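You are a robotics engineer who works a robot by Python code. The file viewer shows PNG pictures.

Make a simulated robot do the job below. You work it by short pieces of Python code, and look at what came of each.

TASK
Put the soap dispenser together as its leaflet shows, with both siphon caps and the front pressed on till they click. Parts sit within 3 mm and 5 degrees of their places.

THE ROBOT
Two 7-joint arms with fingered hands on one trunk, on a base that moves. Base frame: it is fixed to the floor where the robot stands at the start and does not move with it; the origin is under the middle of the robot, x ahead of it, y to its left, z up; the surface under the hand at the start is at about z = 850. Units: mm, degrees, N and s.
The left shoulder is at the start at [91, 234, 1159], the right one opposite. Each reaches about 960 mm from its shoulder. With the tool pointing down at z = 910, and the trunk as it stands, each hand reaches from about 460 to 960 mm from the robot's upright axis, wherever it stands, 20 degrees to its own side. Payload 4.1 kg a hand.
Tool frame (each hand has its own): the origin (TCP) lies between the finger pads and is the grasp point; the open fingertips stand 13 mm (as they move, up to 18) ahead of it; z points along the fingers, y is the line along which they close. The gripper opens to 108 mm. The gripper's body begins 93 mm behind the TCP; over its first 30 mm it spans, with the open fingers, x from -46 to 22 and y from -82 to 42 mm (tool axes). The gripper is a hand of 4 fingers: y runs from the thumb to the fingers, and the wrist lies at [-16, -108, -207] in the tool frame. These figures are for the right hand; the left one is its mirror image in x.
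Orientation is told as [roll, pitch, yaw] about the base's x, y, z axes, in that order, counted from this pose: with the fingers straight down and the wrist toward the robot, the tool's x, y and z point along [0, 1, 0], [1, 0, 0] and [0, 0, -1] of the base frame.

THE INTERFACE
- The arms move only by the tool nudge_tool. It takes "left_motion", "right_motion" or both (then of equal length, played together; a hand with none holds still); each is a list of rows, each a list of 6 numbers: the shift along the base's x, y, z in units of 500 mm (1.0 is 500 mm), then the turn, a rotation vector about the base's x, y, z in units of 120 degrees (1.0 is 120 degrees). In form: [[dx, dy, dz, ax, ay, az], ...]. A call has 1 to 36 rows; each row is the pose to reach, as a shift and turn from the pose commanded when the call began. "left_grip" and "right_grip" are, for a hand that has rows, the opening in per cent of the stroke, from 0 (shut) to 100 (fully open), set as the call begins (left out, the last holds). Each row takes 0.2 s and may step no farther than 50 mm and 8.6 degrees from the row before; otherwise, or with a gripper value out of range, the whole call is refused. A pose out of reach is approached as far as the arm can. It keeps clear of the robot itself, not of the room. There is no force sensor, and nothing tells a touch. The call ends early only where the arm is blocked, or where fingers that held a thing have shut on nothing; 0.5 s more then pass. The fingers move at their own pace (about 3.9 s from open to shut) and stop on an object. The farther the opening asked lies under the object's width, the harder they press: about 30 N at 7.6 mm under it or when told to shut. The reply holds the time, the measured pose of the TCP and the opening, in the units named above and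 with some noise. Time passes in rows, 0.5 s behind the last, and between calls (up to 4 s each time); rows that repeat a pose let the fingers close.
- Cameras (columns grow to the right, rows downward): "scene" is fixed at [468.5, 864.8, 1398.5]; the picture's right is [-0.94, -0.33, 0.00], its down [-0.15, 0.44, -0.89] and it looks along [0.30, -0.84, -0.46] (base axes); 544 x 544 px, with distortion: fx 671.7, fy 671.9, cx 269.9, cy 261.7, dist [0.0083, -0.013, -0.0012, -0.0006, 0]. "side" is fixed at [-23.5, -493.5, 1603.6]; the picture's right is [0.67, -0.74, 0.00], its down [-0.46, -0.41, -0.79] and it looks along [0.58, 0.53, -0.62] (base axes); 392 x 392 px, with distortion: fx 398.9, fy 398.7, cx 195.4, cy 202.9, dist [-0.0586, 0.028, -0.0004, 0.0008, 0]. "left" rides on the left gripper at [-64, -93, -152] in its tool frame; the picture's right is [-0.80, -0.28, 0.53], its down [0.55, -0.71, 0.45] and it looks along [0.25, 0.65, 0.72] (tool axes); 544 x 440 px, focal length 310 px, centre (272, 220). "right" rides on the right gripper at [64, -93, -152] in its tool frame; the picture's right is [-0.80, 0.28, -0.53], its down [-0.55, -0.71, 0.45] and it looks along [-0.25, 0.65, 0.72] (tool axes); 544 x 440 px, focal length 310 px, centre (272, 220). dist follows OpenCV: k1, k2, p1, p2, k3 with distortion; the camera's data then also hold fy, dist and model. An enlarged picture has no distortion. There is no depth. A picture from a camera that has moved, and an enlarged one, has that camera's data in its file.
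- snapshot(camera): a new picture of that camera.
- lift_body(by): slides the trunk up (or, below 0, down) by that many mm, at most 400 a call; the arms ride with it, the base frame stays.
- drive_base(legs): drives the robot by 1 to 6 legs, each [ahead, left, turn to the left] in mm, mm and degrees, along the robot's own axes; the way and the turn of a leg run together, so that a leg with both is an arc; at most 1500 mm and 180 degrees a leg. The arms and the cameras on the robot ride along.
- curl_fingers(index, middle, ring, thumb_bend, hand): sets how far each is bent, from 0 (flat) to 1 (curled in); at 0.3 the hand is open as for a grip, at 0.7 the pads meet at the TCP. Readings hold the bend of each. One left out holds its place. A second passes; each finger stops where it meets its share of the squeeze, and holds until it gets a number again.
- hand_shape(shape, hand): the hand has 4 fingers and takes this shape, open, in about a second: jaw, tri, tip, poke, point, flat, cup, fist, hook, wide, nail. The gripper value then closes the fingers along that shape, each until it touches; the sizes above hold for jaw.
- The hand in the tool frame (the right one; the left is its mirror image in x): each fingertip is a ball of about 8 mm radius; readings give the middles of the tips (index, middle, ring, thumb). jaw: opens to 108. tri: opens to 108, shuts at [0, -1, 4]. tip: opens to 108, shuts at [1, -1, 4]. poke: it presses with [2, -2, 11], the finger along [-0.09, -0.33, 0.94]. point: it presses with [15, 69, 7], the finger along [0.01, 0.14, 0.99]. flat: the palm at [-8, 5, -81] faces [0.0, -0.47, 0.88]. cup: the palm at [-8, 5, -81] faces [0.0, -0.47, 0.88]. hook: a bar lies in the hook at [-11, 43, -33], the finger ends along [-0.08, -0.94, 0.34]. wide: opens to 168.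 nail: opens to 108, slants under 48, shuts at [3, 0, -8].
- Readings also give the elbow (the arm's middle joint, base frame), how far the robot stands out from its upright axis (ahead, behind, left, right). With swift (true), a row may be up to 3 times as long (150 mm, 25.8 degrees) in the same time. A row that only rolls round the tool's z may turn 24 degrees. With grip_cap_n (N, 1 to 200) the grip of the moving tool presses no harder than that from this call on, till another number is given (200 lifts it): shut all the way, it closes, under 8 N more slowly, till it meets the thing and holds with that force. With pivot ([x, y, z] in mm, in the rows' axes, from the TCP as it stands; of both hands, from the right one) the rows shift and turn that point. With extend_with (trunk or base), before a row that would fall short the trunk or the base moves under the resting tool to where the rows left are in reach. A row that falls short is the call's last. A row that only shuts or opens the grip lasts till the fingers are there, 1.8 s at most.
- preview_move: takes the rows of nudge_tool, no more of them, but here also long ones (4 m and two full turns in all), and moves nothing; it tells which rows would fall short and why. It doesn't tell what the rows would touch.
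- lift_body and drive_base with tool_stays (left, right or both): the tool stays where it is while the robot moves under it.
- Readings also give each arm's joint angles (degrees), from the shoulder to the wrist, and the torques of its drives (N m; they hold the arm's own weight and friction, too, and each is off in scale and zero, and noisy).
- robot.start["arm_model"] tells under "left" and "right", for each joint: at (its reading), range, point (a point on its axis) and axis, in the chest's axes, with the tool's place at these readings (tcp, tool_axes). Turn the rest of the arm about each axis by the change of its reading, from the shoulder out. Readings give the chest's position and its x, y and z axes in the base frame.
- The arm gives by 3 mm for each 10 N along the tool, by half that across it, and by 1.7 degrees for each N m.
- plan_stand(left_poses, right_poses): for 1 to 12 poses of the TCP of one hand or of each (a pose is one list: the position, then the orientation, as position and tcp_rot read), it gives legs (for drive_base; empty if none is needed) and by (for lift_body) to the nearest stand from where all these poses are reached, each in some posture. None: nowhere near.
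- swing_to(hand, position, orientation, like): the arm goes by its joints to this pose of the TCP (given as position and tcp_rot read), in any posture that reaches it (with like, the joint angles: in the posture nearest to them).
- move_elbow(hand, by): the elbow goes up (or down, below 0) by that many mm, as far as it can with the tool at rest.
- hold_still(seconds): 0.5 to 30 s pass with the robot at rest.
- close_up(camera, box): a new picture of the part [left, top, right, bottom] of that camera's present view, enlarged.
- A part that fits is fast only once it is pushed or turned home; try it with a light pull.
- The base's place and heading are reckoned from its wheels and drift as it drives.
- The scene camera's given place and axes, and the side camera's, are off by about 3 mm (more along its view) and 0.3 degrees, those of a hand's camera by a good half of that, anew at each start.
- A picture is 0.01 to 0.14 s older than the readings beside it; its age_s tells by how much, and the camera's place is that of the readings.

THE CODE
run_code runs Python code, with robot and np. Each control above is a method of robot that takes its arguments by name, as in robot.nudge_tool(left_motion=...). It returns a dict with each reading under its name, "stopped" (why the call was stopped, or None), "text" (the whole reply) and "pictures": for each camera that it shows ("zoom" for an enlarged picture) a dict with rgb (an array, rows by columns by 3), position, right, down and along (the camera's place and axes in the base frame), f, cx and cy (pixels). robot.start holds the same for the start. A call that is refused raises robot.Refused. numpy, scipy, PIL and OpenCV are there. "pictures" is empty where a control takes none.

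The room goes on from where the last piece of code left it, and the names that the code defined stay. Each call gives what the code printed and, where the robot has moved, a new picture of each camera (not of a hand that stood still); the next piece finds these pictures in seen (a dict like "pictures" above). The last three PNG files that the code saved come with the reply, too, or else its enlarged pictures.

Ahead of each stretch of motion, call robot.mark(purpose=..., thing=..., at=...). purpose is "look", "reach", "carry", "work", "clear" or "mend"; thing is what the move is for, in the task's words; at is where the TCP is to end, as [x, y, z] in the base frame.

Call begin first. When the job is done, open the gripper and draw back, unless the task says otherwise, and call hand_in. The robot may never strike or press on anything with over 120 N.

Request:
begin()

```text
The code runs in /workdir/runs/start0.
t: 0.0
left_position: [627.0, 182.0, 1153.2]
left_tcp_rot: [-0.1, 0.1, -0.1]
left_opening: 108.0
left_shape: jaw
left_bend: [0.3, 0.3, 0.3, 0.3]
left_fingertips: [[-9.4, 61.4, 3.9], [10.5, 60.9, 3.3], [28.1, 62.2, 0.3], [7.2, -61.1, 1.8]]
left_joint angles: [80.7, 60.5, -45.1, 120.3, 71.2, -100.0, 71.1]
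left_joint torques: [19.23, 7.2, 8.45, -1.58, -1.49, 0.33, 0.17]
left_elbow: [384.4, 477.2, 1206.4]
right_position: [623.9, -249.2, 1116.3]
right_tcp_rot: [-0.1, 0.0, 0.0]
right_opening: 108.0
right_shape: jaw
right_bend: [0.3, 0.3, 0.3, 0.3]
right_fingertips: [[9.6, 60.8, 3.4], [-10.0, 62.3, 3.9], [-28.1, 62.2, -0.5], [-6.6, -61.4, 1.9]]
right_joint angles: [73.1, 67.6, -36.5, 101.4, -108.9, 93.0, -135.9]
right_joint torques: [17.79, 7.66, 11.15, -2.14, 0.19, -0.63, 0.09]
right_elbow: [345.3, -520.0, 1189.8]
trunk travel left (down, up): [-648.0, 292.0]
robot x, y, heading: [0.5, 0.9, -0.2]
stands out: [709.0, 289.0, 553.0, 602.0]
chest position: [4.1, -0.9, 1141.7]
chest axes: [[1.0, 0.0, -0.0043], [0.0, 1.0, 0.0003], [0.0043, -0.0003, 1.0]]
at 0 s; pictures: scene, right, left, side
```

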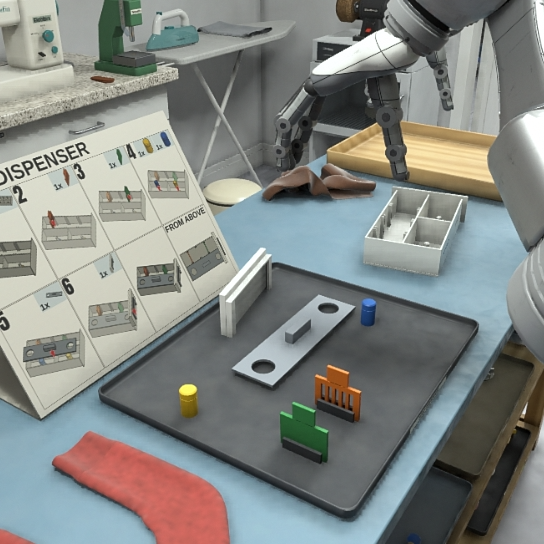

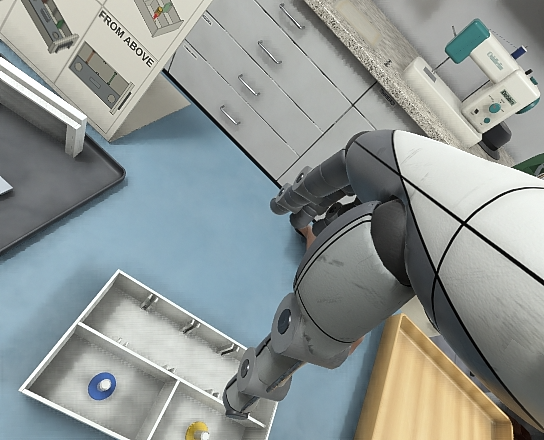

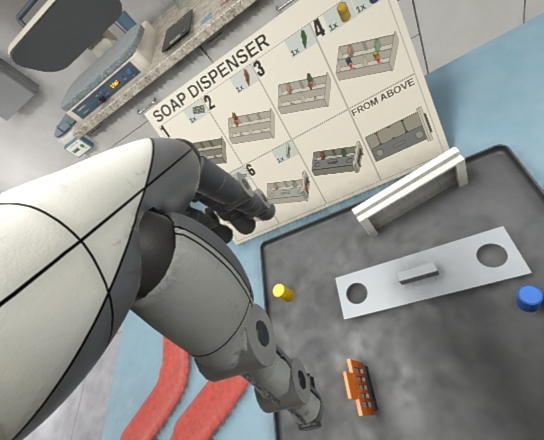

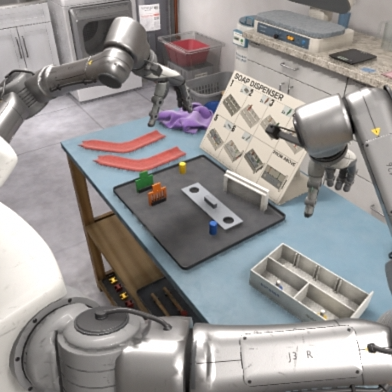

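```python
from PIL import Image
import json
def zoom(cam, box, name):
    r = robot.close_up(camera=cam, box=box)
    p = r['pictures']['zoom']
    Image.fromarray(p['rgb']).save(name)
    return p
print(robot.start.keys())
for k,v in robot.start['pictures'].items():
    print(k,{a:(b if a!='rgb' else b.shape) for a,b in v.items()})
print(robot.start['arm_model'])
z1=zoom('scene',[0,110,130,290],'a.png')
z2=zoom('scene',[80,110,240,270],'b.png')
z3=zoom('scene',[0,240,160,400],'c.png')
print({a:(b if a!='rgb' else b.shape) for a,b in z1.items()})
```

```text
dict_keys(['stopped', 'text', 't', 'left_position', 'left_tcp_rot', 'left_opening', 'left_shape', 'left_bend', 'left_fingertips', 'left_joint angles', 'left_joint torques', 'left_elbow', 'right_position', 'right_tcp_rot', 'right_opening', 'right_shape', 'right_bend', 'right_fingertips', 'right_joint angles', 'right_joint torques', 'right_elbow', 'trunk travel left (down, up)', 'robot x, y, heading', 'stands out', 'chest position', 'chest axes', 'pictures', 'arm_model'])
scene {'position': array([ 468.5,  864.8, 1398.5]), 'right': array([-0.9428, -0.3333,  0.    ]), 'down': array([-0.1543,  0.4365, -0.8864]), 'along': array([ 0.2954, -0.8357, -0.463 ]), 'f': 671.7, 'cx': 269.9, 'cy': 261.7, 'fy': 671.9, 'dist': array([ 0.0083, -0.013 , -0.0012, -0.0006,  0.    ]), 'model': 'radial', 'age_s': 0.094, 'rgb': (544, 544, 3)}
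right {'position': array([ 532.1, -185.3, 1268.6]), 'right': array([ 0.2847, -0.7977,  0.5316]), 'down': array([-0.7043, -0.5502, -0.4484]), 'along': array([ 0.6503, -0.2468, -0.7186]), 'f': 309.7, 'cx': 272.0, 'cy': 220.0, 'age_s': 0.084, 'rgb': (440, 544, 3)}
left {'position': array([ 533.3,  115.8, 1307.5]), 'right': array([-0.2821, -0.798 , -0.5325]), 'down': array([-0.7072,  0.5481, -0.4466]), 'along': array([ 0.6483,  0.2506, -0.719 ]), 'f': 309.7, 'cx': 272.0, 'cy': 220.0, 'age_s': 0.067, 'rgb': (440, 544, 3)}
side {'position': array([ -23.5, -493.5, 1603.6]), 'right': array([ 0.6718, -0.7407,  0.    ]), 'down': array([-0.4565, -0.414 , -0.7875]), 'along': array([ 0.5833,  0.529 , -0.6163]), 'f': 398.9, 'cx': 195.4, 'cy': 202.9, 'fy': 398.7, 'dist': array([-0.0586,  0.028 , -0.0004,  0.0008,  0.    ]), 'model': 'radial', 'age_s': 0.08, 'rgb': (392, 392, 3)}
{'left': {'at': [80.66, 60.49, -45.15, 120.34, 71.15, -100.01, 71.09], 'range': [[-66.0, 170.0], [-23.0, 147.0], [-147.0, 147.0], [2.0, 144.0], [-164.0, 164.0], [-115.0, 115.0], [-172.0, 172.0]], 'point': [[65.1, 166.0, 0.5], [86.4, 234.3, 18.0], [168.9, 313.5, 28.7], [379.9, 477.2, 67.4], [424.6, 386.8, 112.1], [506.9, 199.0, 224.2], [540.3, 199.0, 180.5]], 'axis': [[0.0013, -0.9554, -0.2952], [0.1582, -0.2913, 0.9435], [-0.7178, -0.6901, -0.0927], [0.3661, -0.2607, -0.8933], [-0.1486, 0.9313, -0.3327], [-0.7511, -0.3251, -0.5745], [-0.6076, 0.0002, 0.7942]], 'slides': [False, False, False, False, False, False, False], 'tcp': [616.7, 182.7, 18.0], 'tool_axes': [[-0.0007, 1.0, -0.0008], [1.0, 0.0007, 0.0073], [0.0073, -0.0008, -1.0]]}, 'right': {'at': [73.1, 67.62, -36.5, 101.4, -108.88, 93.05, -135.88], 'range': [[-66.0, 170.0], [-23.0, 147.0], [-147.0, 147.0], [2.0, 144.0], [-164.0, 164.0], [-115.0, 115.0], [-172.0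, 172.0]], 'point': [[65.1, -165.3, 0.6], [85.8, -234.3, 15.5], [155.8, -325.2, 21.7], [340.2, -519.9, 51.8], [419.9, -467.4, 107.1], [504.3, -264.5, 186.7], [537.7, -264.5, 143.0]], 'axis': [[-0.0013, -0.9552, 0.2958], [-0.2867, -0.2831, -0.9152], [0.6092, -0.7912, 0.0538], [-0.4238, -0.2675, 0.8654], [0.5366, 0.6956, 0.4777], [-0.5533, 0.7175, -0.4232], [0.6077, 0.0003, -0.7942]], 'slides': [False, False, False, False, False, False, False], 'tcp': [614.0, -248.3, -19.4], 'tool_axes': [[-0.0006, 1.0, -0.0001], [1.0, 0.0006, 0.0074], [0.0074, -0.0001, -1.0]]}}
{'position': array([ 468.5,  864.8, 1398.5]), 'right': array([-0.9428, -0.3333,  0.    ]), 'down': array([-0.1543,  0.4365, -0.8864]), 'along': array([ 0.2954, -0.8357, -0.463 ]), 'f': 2033.7, 'cx': 858.2, 'cy': 458.1, 'age_s': 0.094, 'rgb': (544, 544, 3)}
at 0 s; pictures: a.png, b.png, c.png
```

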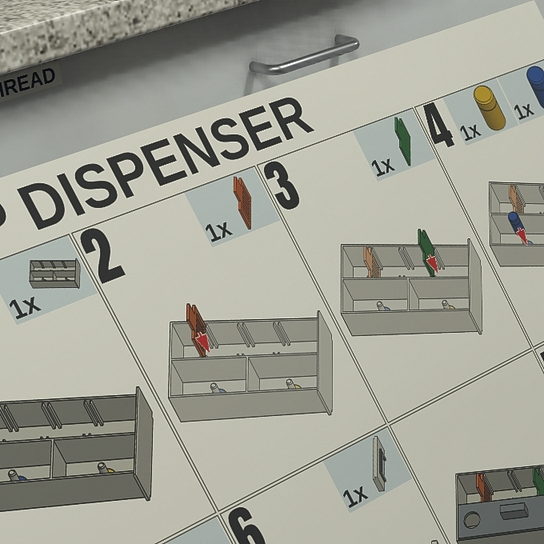

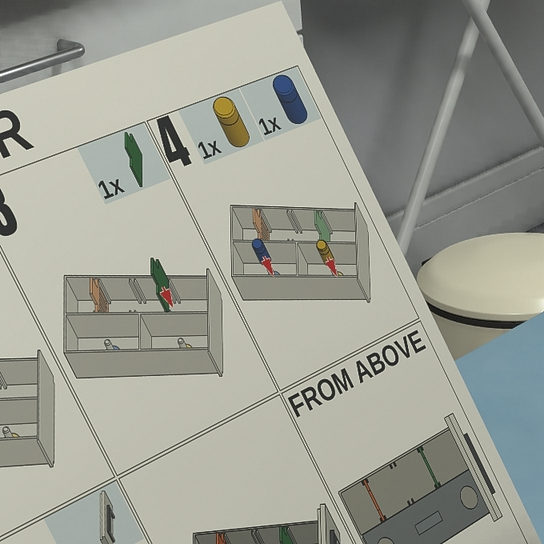

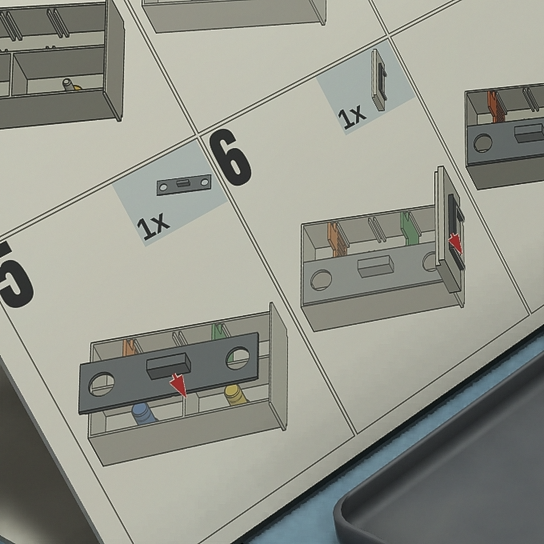

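```python
z1=zoom('scene',[130,215,230,315],'a.png')
z2=zoom('scene',[70,250,160,340],'b.png')
z3=zoom('scene',[10,285,100,375],'c.png')
```

```text
at 0 s; pictures: a.png, b.png, c.png
```

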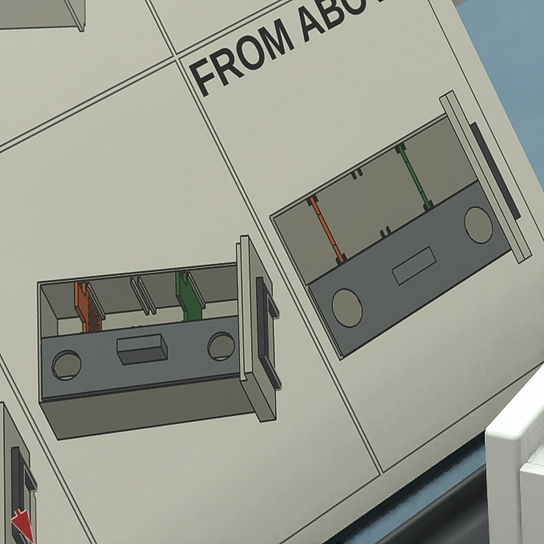

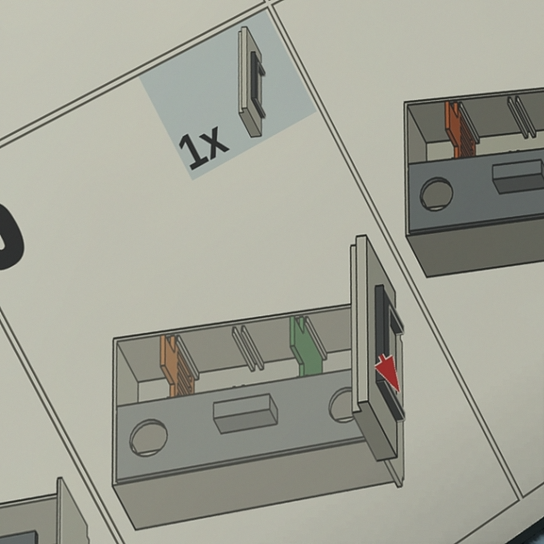

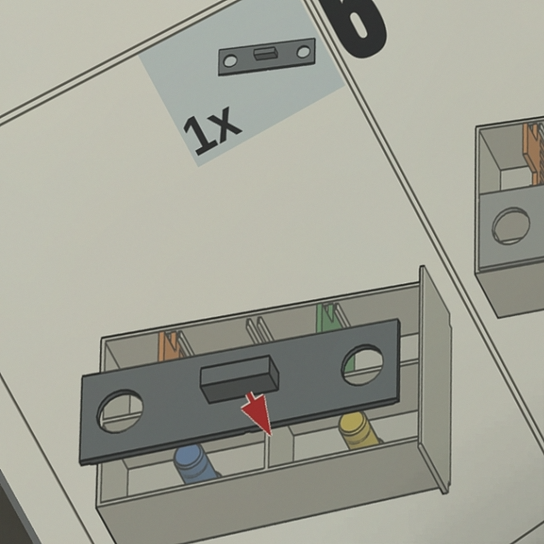

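```python
S_body=zoom('scene',[355,170,475,290],'a.png')
S_front=zoom('scene',[200,240,300,340],'b.png')
S_cover=zoom('scene',[225,270,385,430],'c.png')
```

```text
at 0 s; pictures: a.png, b.png, c.png
```

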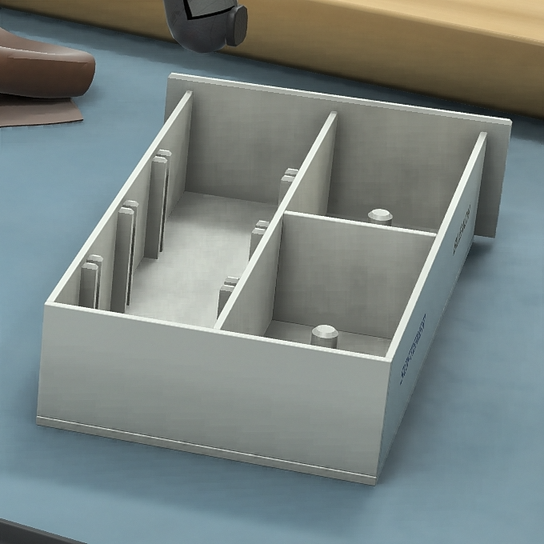

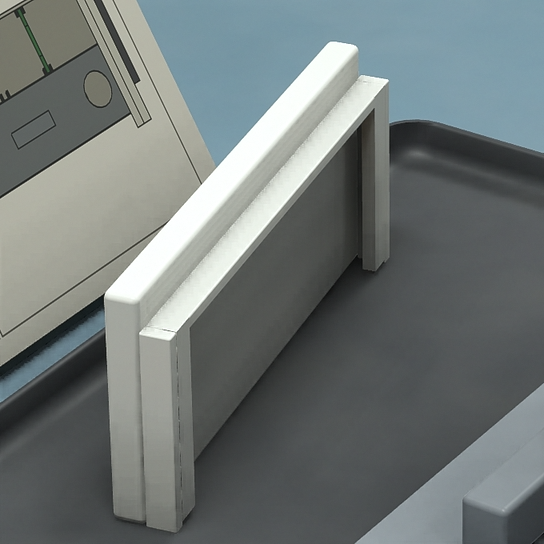

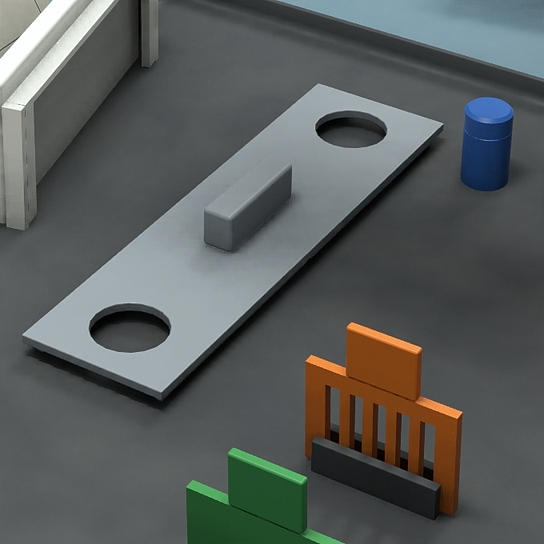

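```python
z=zoom('left',[345,75,445,175],'a.png')
z=zoom('right',[55,25,155,125],'b.png')
R_body=zoom('right',[10,220,290,440],'c.png')
```

```text
at 0 s; pictures: a.png, b.png, c.png
```

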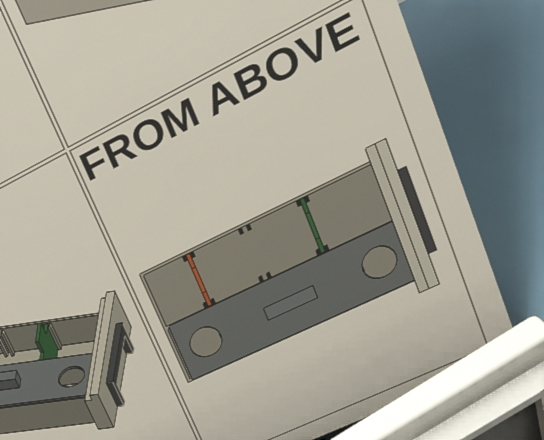

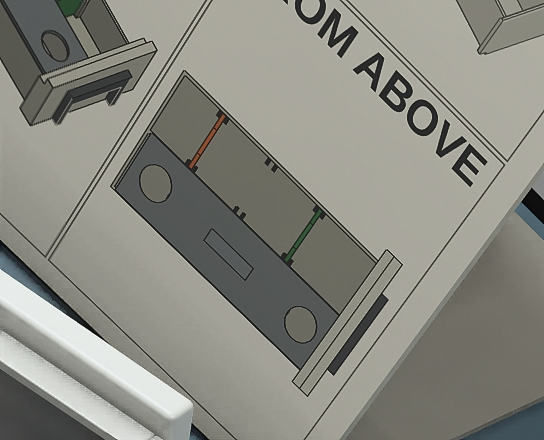

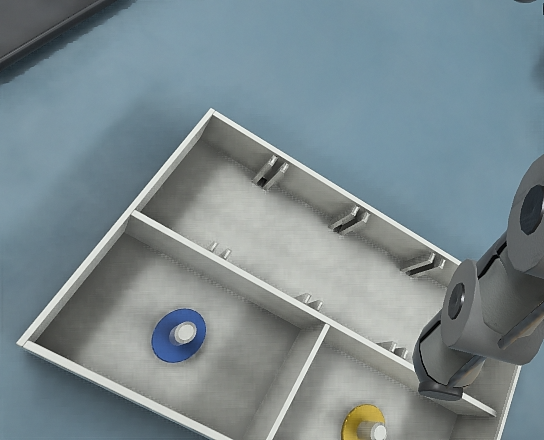

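```python
import cv2
from scipy.spatial.transform import Rotation as Rot
from scipy.optimize import least_squares
np.set_printoptions(precision=2, suppress=True, linewidth=150)
def camR(p):
    R=np.array([p['right'],p['down'],p['along']],float)
    U,S,Vt=np.linalg.svd(R); return U@Vt
def ray(p,u,v):
    if 'dist' in p:
        K=np.array([[p['f'],0,p['cx']],[0,p['fy'],p['cy']],[0,0,1]])
        x,y=cv2.undistortPoints(np.array([[[u,v]]],float),K,np.array(p['dist']))[0,0]
    else:
        x=(u-p['cx'])/p['f']; y=(v-p['cy'])/p['f']
    d=camR(p).T@np.array([x,y,1.]); return np.array(p['position'],float), d/np.linalg.norm(d)
def onz(p,u,v,z):
    o,d=ray(p,u,v); return o+d*(z-o[2])/d[2]
def proj(p,X):
    X=np.atleast_2d(np.array(X,float)); c=(X-p['position'])@camR(p).T
    if 'dist' in p:
        K=np.array([[p['f'],0,p['cx']],[0,p['fy'],p['cy']],[0,0,1]])
        return cv2.projectPoints(c,np.zeros(3),np.zeros(3),K,np.array(p['dist']))[0][:,0]
    return np.c_[p['cx']+p['f']*c[:,0]/c[:,2], p['cy']+p['f']*c[:,1]/c[:,2]]
def tri(*obs):
    A=np.zeros((3,3));b=np.zeros(3);rs=[]
    for p,u,v in obs:
        o,d=ray(p,u,v);M=np.eye(3)-np.outer(d,d);A+=M;b+=M@o;rs.append((o,M))
    X=np.linalg.solve(A,b)
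    return X,[round(float(np.linalg.norm(M@(X-o))),2) for o,M in rs]
S_plates=zoom('scene',[270,360,380,470],'a.png')
L_or=zoom('left',[305,340,415,430],'b.png')
D_plates=zoom('side',[125,150,195,220],'c.png')
```

```text
at 0 s; pictures: a.png, b.png, c.png
```

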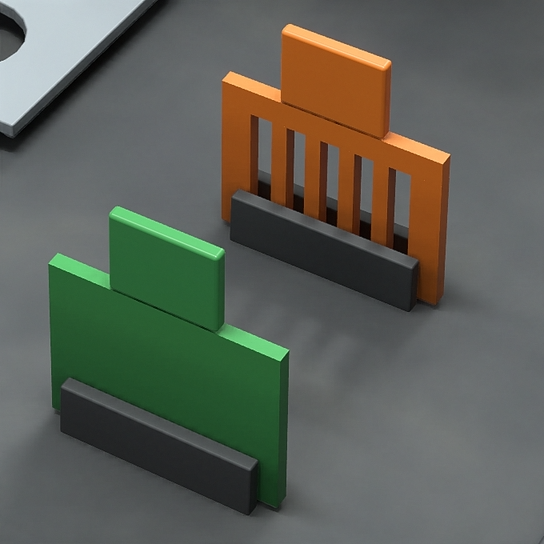

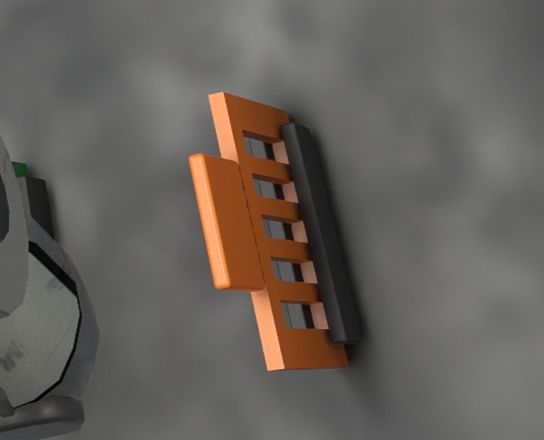

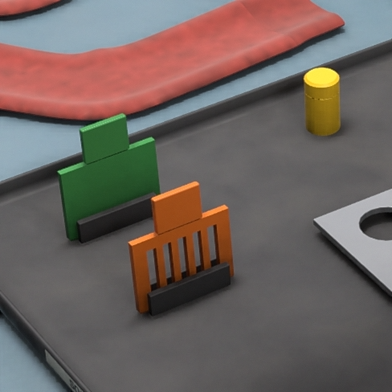

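```python
L_cover=zoom('left',[324,140,544,330],'a.png')
D_cover=zoom('side',[175,155,275,255],'b.png')
D_body=zoom('side',[245,230,375,360],'c.png')
```

```text
at 0 s; pictures: a.png, b.png, c.png
```

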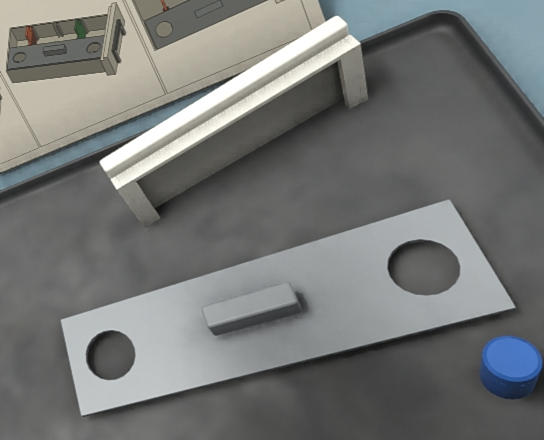

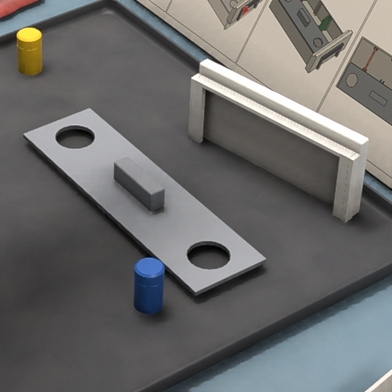

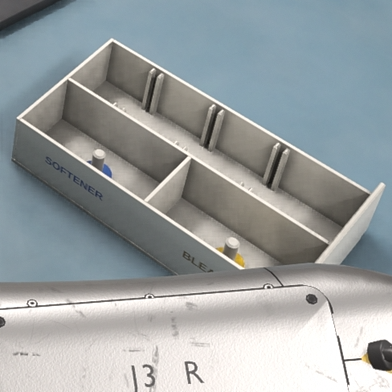

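```python
P={
'or_a+':[(S_plates,222,79),(L_or,208,95),(D_plates,226,204)],
'or_a-':[(S_plates,230,71),(L_or,223,92),(D_plates,230,208)],
'or_b+':[(S_plates,444,161),(L_or,268,370),(D_plates,129,241)],
'or_b-':[(S_plates,450,152),(L_or,283,369),(D_plates,132,245)],
'or_taba':[(S_plates,286,27),(L_or,196,155),(D_plates,197,182)],
'or_tabb':[(S_plates,388,64),(L_or,222,289),(D_plates,153,199)],
'gr_a+':[(S_plates,49,261),(D_plates,153,137)],
'gr_a-':[(S_plates,58,253),(D_plates,156,140)],
'gr_b+':[(S_plates,281,359),(D_plates,58,170)],
'gr_b-':[(S_plates,289,349),(D_plates,61,173)],
'gr_taba':[(S_plates,113,209),(D_plates,125,114)],
'gr_tabb':[(S_plates,221,253),(D_plates,81,129)],
'cov1':[(S_cover,22,335),(L_cover,61,320),(D_cover,88,108)],
'cov2':[(S_cover,162,392),(L_cover,82,414),(D_cover,23,135)],
'cov3':[(S_cover,444,124),(L_cover,515,308),(D_cover,196,292)],
'cov4':[(S_cover,319,84),(L_cover,450,200),(D_cover,266,259)],
'blue':[(S_cover,489,108),(L_cover,512,358),(D_cover,149,266)],
'body_rear_far':[(S_body,44,304),(R_body,212,109),(D_body,112,39)],
'body_rear_near':[(S_body,391,361),(R_body,17,343),(D_body,16,118)],
'body_T':[(S_body,281,211),(R_body,329,322),(D_body,190,156)],
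'body_T2':[(S_body,217,330),(R_body,133,209),(D_body,69,77)],
'post1':[(S_body,324,330),(R_body,185,331),(D_body,99,153)],
'post2':[(S_body,380,213),(R_body,379,432),(D_body,232,242)],
'flange_far':[(S_body,170,75),(D_body,383,185)],
'front_top_a':[(S_front,122,299),(L_cover,104,167),(D_cover,203,62)],
'front_top_b':[(S_front,344,43),(L_cover,342,21),(D_cover,366,143)],
'front_fr_a':[(S_front,171,340),(L_cover,117,189),(D_cover,190,78)],
'front_fr_b':[(S_front,389,80),(L_cover,361,42),(D_cover,353,159)],
'front_foot_a':[(S_front,176,533),(L_cover,147,227),(D_cover,190,138)],
}
for k,v in P.items():
    print(k,*tri(*v))
S_y=zoom('scene',[140,355,230,445],'a.png')
L_y=zoom('left',[238,255,328,329],'b.png')
R_front=zoom('right',[0,40,160,170],'c.png')
```

```text
or_a+ [635.86 231.24 902.82] [0.98, 2.55, 3.26]
or_a- [634.96 227.3  902.6 ] [0.97, 2.59, 3.28]
or_b+ [577.75 244.66 903.42] [0.96, 2.4, 3.13]
or_b- [576.84 241.14 903.36] [0.61, 2.52, 2.97]
or_taba [619.67 234.22 924.37] [0.83, 1.95, 2.58]
or_tabb [593.13 240.51 924.54] [0.68, 2.55, 3.05]
gr_a+ [655.13 306.67 901.76] [1.65, 1.65]
gr_a- [654.18 303.26 901.69] [1.71, 1.71]
gr_b+ [597.15 321.01 902.36] [1.74, 1.74]
gr_b- [596.29 317.49 902.46] [1.72, 1.72]
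gr_taba [639.19 310.   923.55] [1.59, 1.59]
gr_tabb [612.59 316.52 923.82] [1.65, 1.65]
cov1 [755.39 206.42 866.53] [0.82, 1.51, 1.98]
cov2 [693.38 220.99 865.95] [1.08, 1.65, 2.06]
cov3 [637.74  -1.08 866.41] [1.29, 1.9, 2.83]
cov4 [699.9  -16.59 866.43] [1.23, 1.52, 2.43]
blue [613.7   22.31 892.73] [0.83, 1.59, 2.29]
body_rear_far [ 664.85 -166.46  905.02] [3.59, 4.27, 1.35]
body_rear_near [ 536.03 -159.48  904.82] [3.97, 4.17, 0.79]
body_T [ 594.06 -281.66  905.23] [4.16, 4.62, 0.87]
body_T2 [ 600.9  -164.97  905.48] [5.0, 4.87, 1.33]
post1 [ 566.31 -220.16  884.6 ] [4.08, 4.39, 1.05]
post2 [ 560.02 -339.73  884.76] [4.5, 4.94, 0.78]
flange_far [ 658.06 -404.26  910.92] [1.21, 1.21]
front_top_a [800.81 125.79 924.88] [1.05, 1.57, 2.06]
front_top_b [797.03 -29.95 925.03] [1.06, 1.96, 1.94]
front_fr_a [787.09 126.99 916.2 ] [1.14, 1.26, 1.76]
front_fr_b [783.09 -29.55 916.92] [1.53, 0.7, 2.05]
front_foot_a [788.02 125.8  856.62] [1.5, 1.96, 3.17]
at 0 s; pictures: a.png, b.png, c.png
```

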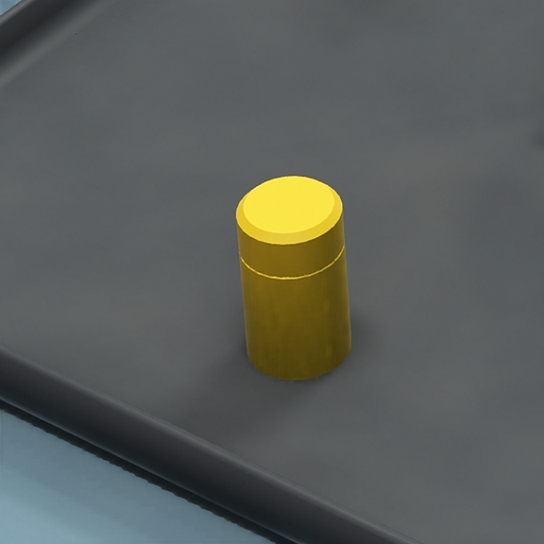

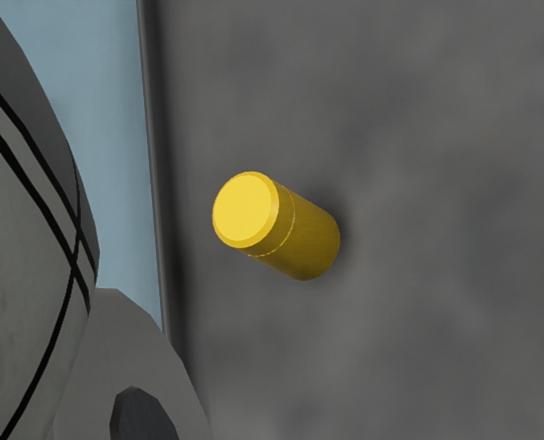

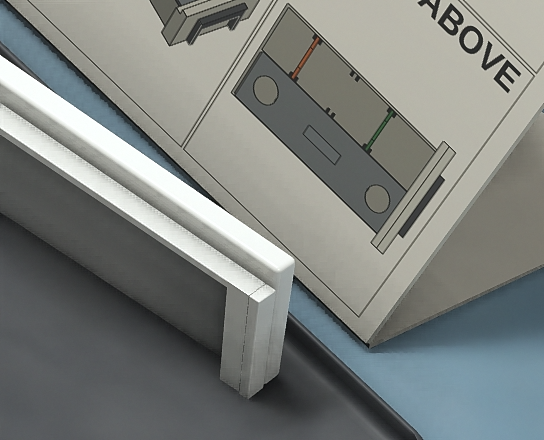

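```python
P['yellow']=[(S_y,290,205),(L_y,243,206),(D_plates,322,76)]
print(tri(*P['yellow']))
for i in range(3):
    r=robot.snapshot(camera='right'); p=r['pictures']['right']; print(p['position'],p['along']*100, r.get('right_position'), r.get('t'))
print(r['text'])
R0=np.array([[0,1,0],[1,0,0],[0,0,-1]],float).T
def Rtool(rpy): return Rot.from_euler('xyz',rpy,degrees=True).as_matrix()@R0
def row(dp,rv): return list(np.array(dp,float)/500)+list(np.array(rv,float)/120)
cmd={'left':(np.array([627.0,182.0,1153.2]),np.zeros(3)),'right':(np.array([623.9,-249.2,1116.3]),np.zeros(3))}
def prev(hand,poses):
    p0,e0=cmd[hand]; rows=[]
    for p,e in poses:
        rv=(Rot.from_euler('xyz',e,degrees=True)*Rot.from_euler('xyz',e0,degrees=True).inv()).as_rotvec(degrees=True)
        rows.append(row(np.array(p)-p0,rv))
    r=robot.preview_move(**{hand+'_motion':rows}); print(r['text']); return r
r=prev('right',[([610,0,1020],[0,0,60]),([606,236,980],[0,0,77]),([606,236,915],[0,0,77]),([626,312,915],[0,0,77]),([626,312,1000],[0,0,77]),([626,-335,1000],[0,0,87]),([626,-335,915],[0,0,87]),([560,-340,885],[0,0,87])])
r=prev('right',[([798,48,1000],[0,0,0]),([798,48,915],[0,0,0]),([798,48,1000],[0,0,0]),([590,-405,1000],[0,0,-93]),([590,-405,910],[0,0,-93])])
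r=prev('left',[([606,236,980],[0,0,-103]),([606,236,915],[0,0,-103]),([626,312,915],[0,0,-103]),([626,312,1000],[0,0,-103]),([626,-335,1000],[0,0,-93]),([626,-335,915],[0,0,-93]),([560,-340,885],[0,0,-93])])
```

```text
(array([775.75, 292.78, 892.42]), [1.37, 2.12, 2.71])
[ 532.1 -185.3 1268.6] [ 65.03 -24.68 -71.86] None None
[ 532.1 -185.3 1268.6] [ 65.03 -24.68 -71.86] None None
[ 532.1 -185.3 1268.6] [ 65.03 -24.68 -71.86] None None
taken
right hand would fall short: row 1, 2, 3, 4, 5, 6, 7, 8 (row 1: joint 7 at its end (1 is at the shoulder); short by 20.0 mm and 5.0 degrees; another posture of the arm reaches the last pose; with extend_with the robot looks for a place from which the rows are in reach)
right fingertips at the last pose, as now bent (base frame): [[553.0, -278.0, 882.0], [572.0, -278.0, 882.0], [590.0, -279.0, 886.0], [562.0, -401.0, 884.0]]
every row is in reach
right fingertips at the last pose, as now bent (base frame): [[594.0, -466.0, 907.0], [575.0, -466.0, 907.0], [557.0, -465.0, 911.0], [585.0, -343.0, 909.0]]
left hand would fall short: row 5, 6, 7 (row 5: the arm would meet the other arm; short by 58.0 mm and 1.0 degrees; the last pose is in reach with the trunk moved by 50.0 mm; with extend_with the robot looks for a place from which the rows are in reach)
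left fingertips at the last pose, as now bent (base frame): [[546.0, -400.0, 882.0], [565.0, -401.0, 882.0], [583.0, -403.0, 886.0], [568.0, -279.0, 884.0]]
at 0 s; pictures: scene, side
```

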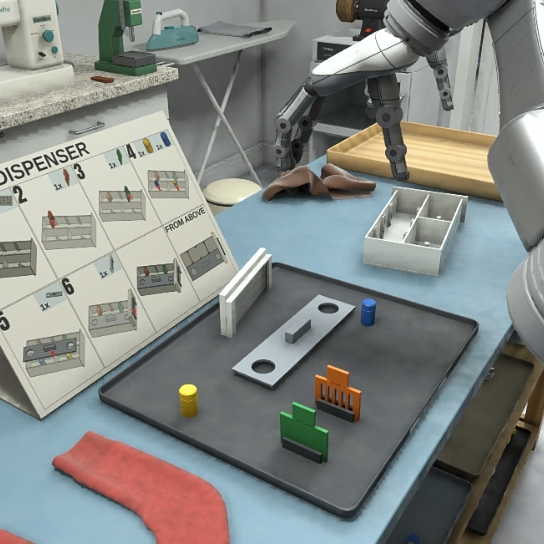

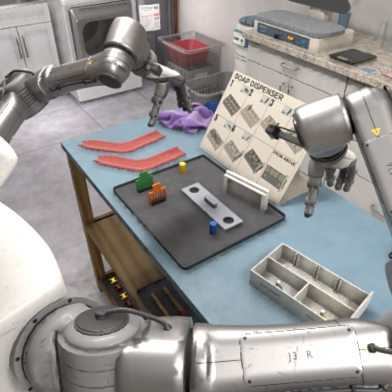

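```python
AM=robot.start['arm_model']
def fk(hand,q,chest=None):
    m=AM[hand]; T=np.eye(4); pts=[]
    for i in range(7):
        a=np.array(m['axis'][i]); a=a/np.linalg.norm(a); p=np.array(m['point'][i])
        pts.append((T@np.r_[p,1])[:3])
        R=Rot.from_rotvec(a*np.radians(q[i]-m['at'][i])).as_matrix()
        Ti=np.eye(4);Ti[:3,:3]=R;Ti[:3,3]=p-R@p; T=T@Ti
    r=chest or robot.start
    C=np.array(r['chest axes']).T; c=np.array(r['chest position'])
    return c+C@(T@np.r_[m['tcp'],1])[:3], C@T[:3,:3]@np.array(m['tool_axes']).T, c+np.array(pts)@C.T
for h in ['left','right']:
    p,R,pts=fk(h,robot.start[h+'_joint angles']); print(p,pts,np.linalg.norm(pts[3]-pts[1]),np.linalg.norm(pts[5]-pts[3]))

def tag(p,cam,stop): p['cam']=cam; p['stop']=stop; return p
for n in ['S_body','S_front','S_cover','S_plates','S_y']: tag(globals()[n],'scene',None)
for n in ['D_plates','D_cover','D_body']: tag(globals()[n],'side',None)
for n in ['L_or','L_cover','L_y']: tag(globals()[n],'left','L0')
for n in ['R_body','R_front']: tag(globals()[n],'right','R0')
P['front_top_b'].append((R_front,285,262)); P['front_fr_b'].append((R_front,259,301))
P['front_foot_b']=[(S_front,376,271),(L_cover,351,108),(D_cover,334,217),(R_front,220,379)]
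def corr(p,par):
    q=dict(p); R=camR(p); pos=np.array(p['position'],float)
    d=np.array(par['cam_'+p['cam']],float)
    if p.get('stop') and 'st_'+p['stop'] in par: d=d+par['st_'+p['stop']]
    q['position']=pos+R.T@d[:3]
    R2=(R.T@Rot.from_rotvec(d[3:],degrees=True).as_matrix()).T
    q['right'],q['down'],q['along']=R2
    return q
cams=['scene','side','left','right']
sig={'scene':[3,3,5,.3,.3,.3],'side':[3,3,5,.3,.3,.3],'left':[1.7,1.7,2.5,.17,.17,.17],'right':[1.7,1.7,2.5,.17,.17,.17]}
keys=list(P)
def res(x):
    par={'cam_'+c:x[6*i:6*i+6] for i,c in enumerate(cams)}
    out=[par['cam_'+c]/sig[c] for c in cams]
    X=x[24:].reshape(-1,3); cache={}
    for k,Xk in zip(keys,X):
        for p,u,v in P[k]:
            if id(p) not in cache: cache[id(p)]=corr(p,par)
            out.append((proj(cache[id(p)],Xk)[0]-[u,v])/1.0)
    return np.concatenate(out)
x0=np.r_[np.zeros(24),np.concatenate([tri(*P[k])[0] for k in keys])]
s=least_squares(res,x0,loss='soft_l1')
print(s.x[:24].reshape(4,6), np.sqrt(np.mean(s.fun[24:]**2)))
PT=dict(zip(keys,s.x[24:].reshape(-1,3)))
for k in keys: print(k,PT[k])
par={'cam_'+c:s.x[6*i:6*i+6].copy() for i,c in enumerate(cams)}
```

```text
[ 620.93  181.75 1157.76] [[  69.2   165.1  1141.97]
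 [  90.58  233.39 1159.41]
 [ 173.12  312.58 1169.84]
 [ 384.26  476.27 1207.87]
 [ 429.14  385.92 1252.47]
 [ 511.93  198.21 1364.38]
 [ 545.16  198.18 1320.55]] 384.16725542645946 343.6749819587417
[ 618.2  -248.95 1119.61] [[  69.2  -166.2  1141.97]
 [  89.97 -235.2  1156.76]
 [ 160.02 -326.08 1162.62]
 [ 344.62 -520.74 1191.83]
 [ 424.54 -468.23 1246.8 ]
 [ 509.24 -265.34 1326.09]
 [ 542.49 -265.29 1282.27]] 384.1950374138885 332.2005070124721
[[ 1.31 -1.47 -0.98 -0.04 -0.31  0.14]
 [ 0.26 -0.62 -1.62  0.04 -0.1  -0.08]
 [-0.78 -1.76  3.88  0.04  0.01 -0.13]
 [-1.25  2.09 -0.65 -0.27  0.04  0.04]] 0.5152324304754214
or_a+ [638.07 232.6  903.26]
or_a- [637.17 228.7  903.09]
or_b+ [580.13 245.83 903.54]
or_b- [579.25 242.33 903.67]
or_taba [622.1  235.23 924.59]
or_tabb [595.4  241.7  924.85]
gr_a+ [656.26 309.52 903.  ]
gr_a- [655.29 306.12 902.89]
gr_b+ [598.19 323.71 903.49]
gr_b- [597.36 320.19 903.59]
gr_taba [640.26 312.83 924.81]
gr_tabb [613.61 319.29 925.03]
cov1 [758.03 207.78 867.19]
cov2 [695.79 222.26 866.6 ]
cov3 [640.8    0.79 866.7 ]
cov4 [702.96 -14.72 866.83]
blue [616.76  23.92 892.96]
body_rear_far [ 665.84 -165.76  904.22]
body_rear_near [ 536.66 -158.95  904.69]
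body_T [ 594.84 -281.05  904.78]
body_T2 [ 601.61 -164.33  904.56]
post1 [ 566.95 -219.41  884.41]
post2 [ 560.79 -339.    884.56]
flange_far [ 662.62 -402.83  909.67]
front_top_a [803.18 127.55 925.91]
front_top_b [799.62 -27.25 926.82]
front_fr_a [789.5  128.66 917.08]
front_fr_b [786.07 -27.92 916.94]
front_foot_a [790.6  127.47 856.92]
yellow [777.81 294.09 893.08]
front_foot_b [786.23 -16.59 858.71]
at 0 s; pictures: none, as the robot has not moved
```

```python
R_s1=tag(zoom('right',[95,270,195,355],'a.png'),'right','R0')
R_s3=tag(zoom('right',[170,325,270,410],'b.png'),'right','R0')
S_b2=tag(zoom('scene',[358,178,449,269],'c.png'),'scene',None)
```

```text
at 0 s; pictures: a.png, b.png, c.png
```

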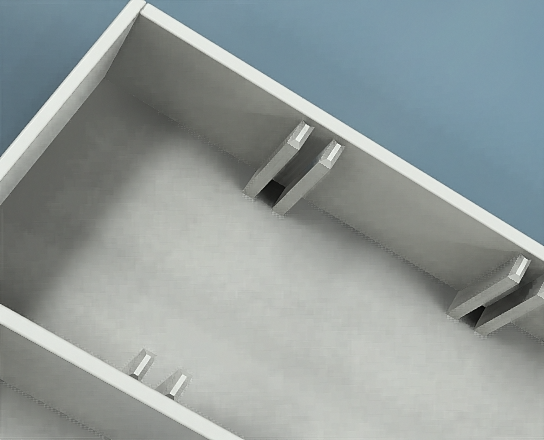

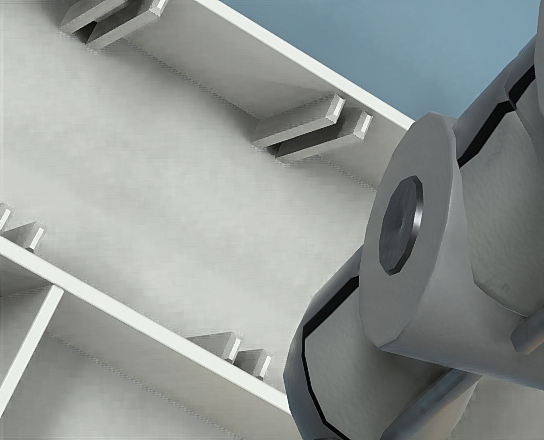

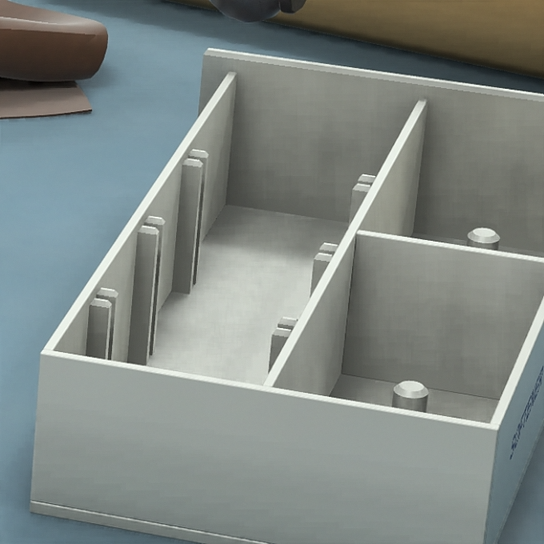

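```python
def T(*obs): return tri(*[(corr(p,par),u,v) for p,u,v in obs])
def Rz(a): return Rot.from_euler('z',a,degrees=True).as_matrix()
bo=(PT['body_rear_far']+PT['body_rear_near'])/2; bo[2]=0
def inb(X): return Rz(3.0)@(X-bo)
ribs={'f1a':[(R_s1,304,131),(S_b2,100,301)],'f1b':[(R_s1,334,150),(S_b2,106,291)],
'n1a':[(R_s1,145,360),(S_b2,283,332)],'n1b':[(R_s1,179,383),(S_b2,289,320)],
'f2a':[(R_s1,523,267),(S_b2,147,228)],
'f3a':[(R_s3,338,106),(S_b2,192,160)],'f3b':[(R_s3,365,123),(S_b2,197,151)],
'n3a':[(R_s3,234,347),(S_b2,364,185)],'n3b':[(R_s3,264,365),(S_b2,368,177)]}
for k,v in ribs.items():
    X,e=T(*v); print(k,X,e,inb(X))
for k in ['body_T','body_T2','post1','post2','flange_far','body_rear_far']: print(k,inb(PT[k]))
X,e=T((R_s3,252,141),(S_b2,190,294)); print('floor',X,e,inb(X))
X,e=T((S_body,376,485),(D_body,12,160)); print('bottom',X,e,inb(X))
print([inb(onz(corr(S_body,par),u,v,909.7)) for u,v in [(169,77),(171,72),(511,124),(512,119)]])
r=prev('right',[([520,-640,1090],[0,0,45])])
```

```text
f1a [ 658.09 -210.65  902.33] [0.18, 0.18] [ 59.29 -45.25 902.33]
f1b [ 657.76 -218.36  902.22] [0.04, 0.04] [ 59.37 -52.98 902.22]
n1a [ 603.98 -207.88  901.89] [0.46, 0.46] [  5.11 -45.32 901.89]
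n1b [ 603.27 -215.84  902.21] [0.12, 0.12] [  4.81 -53.31 902.21]
f2a [ 655.23 -268.32  902.1 ] [0.15, 0.15] [  59.46 -103.    902.1 ]
f3a [ 652.2  -325.1   902.57] [0.04, 0.04] [  59.4  -159.86  902.57]
f3b [ 651.92 -333.06  902.49] [0.22, 0.22] [  59.54 -167.82  902.49]
n3a [ 597.72 -322.22  902.79] [0.22, 0.22] [   4.84 -159.84  902.79]
n3b [ 597.44 -330.31  902.25] [0.03, 0.03] [   4.99 -167.92  902.25]
body_T [  -0.19 -118.87  904.78]
body_T2 [  0.47  -1.96 904.56]
post1 [-31.27 -58.77 884.41]
post2 [ -31.16 -178.53  884.56]
flange_far [  73.87 -236.94  909.67]
body_rear_far [ 64.68  -0.02 904.22]
floor [ 649.42 -324.09  856.7 ] [0.35, 0.35] [  56.57 -158.99  856.7 ]
bottom [ 536.79 -159.05  853.67] [0.55, 0.55] [-64.55  -0.08 853.67]
[array([  73.72, -234.38,  909.7 ]), array([  74.33, -240.66,  909.7 ]), array([ -73.31, -234.94,  909.7 ]), array([ -72.89, -240.83,  909.7 ])]
right hand would fall short: row 1 (row 1: joint 7 at its end (1 is at the shoulder); short by 258.0 mm and 29.0 degrees; another posture of the arm reaches the last pose; with extend_with the robot looks for a place from which the rows are in reach)
right fingertips at the last pose, as now bent (base frame): [[555.0, -590.0, 1087.0], [569.0, -603.0, 1087.0], [582.0, -615.0, 1091.0], [480.0, -688.0, 1089.0]]
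at 0 s; pictures: scene, side
```

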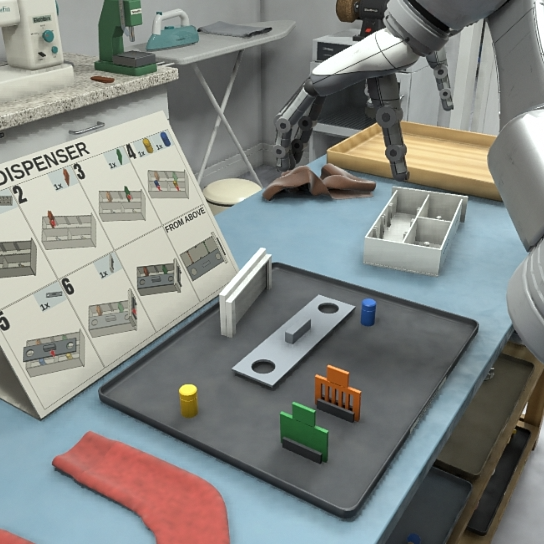

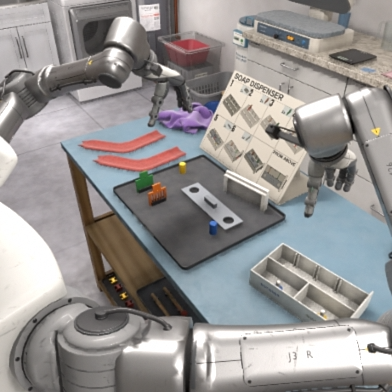

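```python
from scipy.spatial.transform import Slerp
from scipy.ndimage import gaussian_filter1d
cmd={'left':(np.array([627.0,182.0,1153.2]),np.array([0,0,0.])),'right':(np.array([623.9,-249.2,1116.3]),np.array([0,0,0.]))}
last=robot.start; LOG=[]
def E(e): return Rot.from_euler('xyz',e,degrees=True)
def path(hand,pts,e1=None,n=None,blend=25,vmax=42,wmax=7.5,rspan=(0,1)):
    p0,e0=cmd[hand]; e1=e0 if e1 is None else np.array(e1,float)
    W=np.array([p0]+[np.array(p,float) for p in pts]); d=np.r_[0,np.cumsum(np.linalg.norm(np.diff(W,axis=0),axis=1)+1e-6)]
    N=600; ss=np.linspace(0,d[-1],N); C=np.c_[[np.interp(ss,d,W[:,i]) for i in range(3)]].T
    if len(pts)>1:
        sg=min(blend/d[-1]*N,N/5); pad=np.r_[2*C[0]-C[:0:-1],C,2*C[-1]-C[-2::-1]]
        C=gaussian_filter1d(pad,sg,axis=0)[N-1:2*N-1]; C[-1]=W[-1]; C[0]=W[0]
    rv=(E(e1)*E(e0).inv()).as_rotvec(degrees=True)
    def mk(n):
        t=np.arange(1,n+1)/n; a=0.25
        s=np.where(t<a,t*t/(2*a*(1-a)),np.where(t>1-a,1-(1-t)**2/(2*a*(1-a)),(t-a/2)/(1-a)))
        X=np.c_[[np.interp(s,np.linspace(0,1,N),C[:,i]) for i in range(3)]].T-p0
        u=np.clip((s-rspan[0])/(rspan[1]-rspan[0]),0,1)
        return X,u[:,None]*rv
    if n is None:
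        n=1
        while True:
            X,A=mk(n)
            if np.linalg.norm(np.diff(np.r_[[[0,0,0]],X],axis=0),axis=1).max()<=vmax and np.linalg.norm(np.diff(np.r_[[[0,0,0]],A],axis=0),axis=1).max()<=wmax or n>=36: break
            n+=1
    X,A=mk(n)
    return [[float(v) for v in row(x,a)] for x,a in zip(X,A)],(W[-1],e1)
def show(r,hands):
    print('t',r.get('t'),'stopped',r.get('stopped'),'chest',r.get('chest position'))
    for h in hands:
        print(h,'cmd',cmd[h][0],cmd[h][1],'meas',r[h+'_position'],r[h+'_tcp_rot'],'open',r[h+'_opening'])
        print('  tips',np.array(r[h+'_fingertips']).tolist(),'\n  q',r[h+'_joint angles'],'tau',r[h+'_joint torques'])
def play(plans,grips={},quiet=False,**kw):
    global last
    a={}
    for h,(rows,end) in plans.items():
        a[h+'_motion']=rows
        if grips.get(h) is not None: a[h+'_grip']=float(grips[h])/1.08
    r=robot.nudge_tool(**a,**kw); last=r
    for h,(rows,end) in plans.items(): cmd[h]=(np.array(end[0],float),np.array(end[1],float))
    LOG.append(({h:cmd[h] for h in cmd},{k:v for k,v in r.items() if k!='pictures'}))
    if r['stopped']: print('!!!',r['text'])
    if not quiet: show(r,plans)
    return r
def go(hand,pts,e=None,grip=None,n=None,quiet=False,cap=None,**kw):
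    if np.ndim(pts)==1: pts=[pts]
    k={} if cap is None else {'grip_cap_n':cap}
    return play({hand:path(hand,pts,e,n,**kw)},{hand:grip},quiet,**k)
robot.mark(purpose='reach',thing='orange grille',at=[609,237,918])
r=robot.hand_shape(shape='tri',hand='left'); show(r,['left'])
pl=path('left',[[609,237,1020],[609,237,975]],[0,0,-103],rspan=(0,0.95)); n=len(pl[0]); print(n)
pr=path('right',[[590,-600,1116]],[0,0,-20],n=n)
print(robot.preview_move(left_motion=pl[0],right_motion=pr[0])['text'])
```

```text
t 0.9 stopped None chest [4.1, -0.9, 1141.7]
left cmd [ 627.   182.  1153.2] [0. 0. 0.] meas [627.0, 182.2, 1153.4] [-0.1, 0.1, -0.1] open 105.3
  tips [[-9.8, 61.2, 4.1], [10.5, 60.9, 3.3], [27.4, -7.5, -57.3], [7.2, -61.1, 1.8]] 
  q [80.7, 60.5, -45.1, 120.3, 71.2, -100.0, 71.0] tau [19.3, 7.63, 8.93, -2.06, -1.45, 0.31, 0.1]
20
every row is in reach
left fingertips at the last pose, as now bent (base frame): [[584.0, 180.0, 972.0], [603.0, 176.0, 972.0], [635.0, 239.0, 1033.0], [628.0, 295.0, 974.0]]
right fingertips at the last pose, as now bent (base frame): [[649.0, -612.0, 1113.0], [643.0, -630.0, 1113.0], [637.0, -647.0, 1117.0], [529.0, -585.0, 1115.0]]
at 1 s; pictures: scene, side
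```

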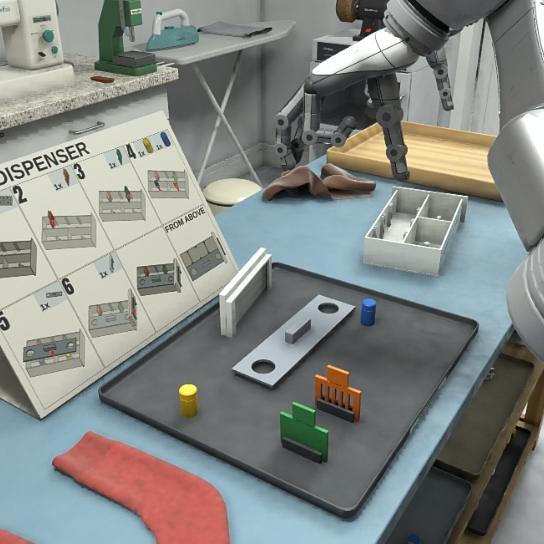

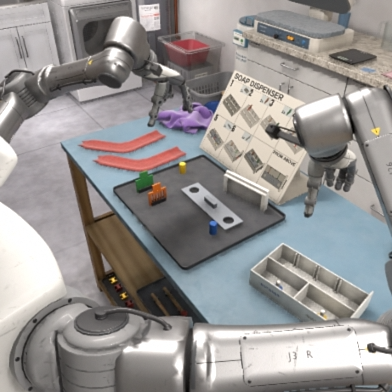

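```python
r=play({'left':pl,'right':pr},{'left':30})
```

```text
t 6.2 stopped None chest [4.7, -0.7, 1141.1]
left cmd [609. 237. 975.] [   0.    0. -103.] meas [607.1, 238.8, 975.4] [-0.3, 0.2, -102.9] open 28.3
  tips [[-9.0, 22.3, 4.1], [10.4, 22.0, 4.6], [26.9, -7.9, -60.3], [1.4, -22.8, 3.1]] 
  q [58.4, 58.5, -34.4, 98.2, 112.6, -90.6, -51.4] tau [19.75, 12.39, 9.67, 1.9, 0.07, 0.36, 0.06]
right cmd [ 590. -600. 1116.] [  0.   0. -20.] meas [590.8, -598.8, 1115.8] [-0.1, 0.3, -20.1] open 108.0
  tips [[9.6, 60.8, 3.4], [-10.0, 62.3, 3.9], [-28.1, 62.2, -0.5], [-6.6, -61.4, 1.9]] 
  q [48.3, 97.8, -29.3, 79.2, -94.2, 73.8, -160.9] tau [11.5, 15.58, 11.66, -2.84, 0.62, -0.74, 0.07]
at 6 s; pictures: scene, right, left, side
```

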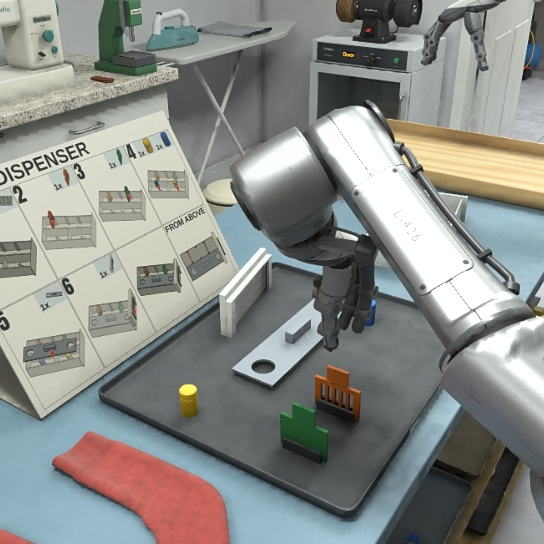

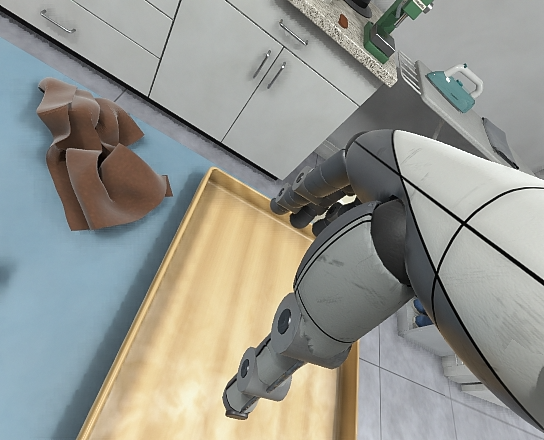

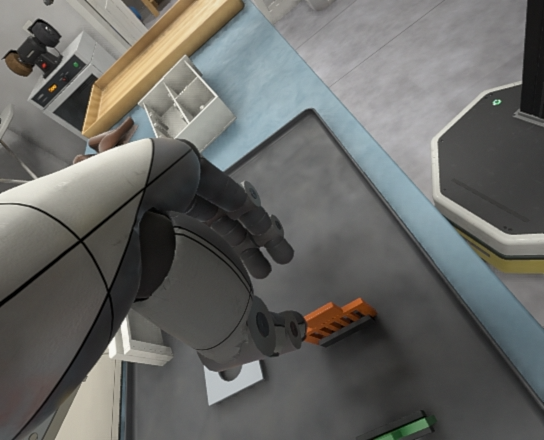

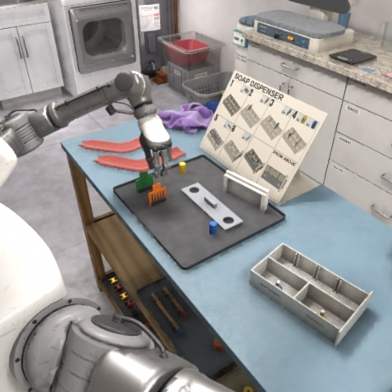

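```python
L1_or=tag(zoom('left',[285,275,395,365],'a.png'),'left','L1')
L1_body=tag(zoom('left',[130,50,250,148],'b.png'),'left','L1')
L1_cov=tag(zoom('left',[105,290,285,436],'c.png'),'left','L1')
rL1=last
```

```text
at 6 s; pictures: a.png, b.png, c.png
```

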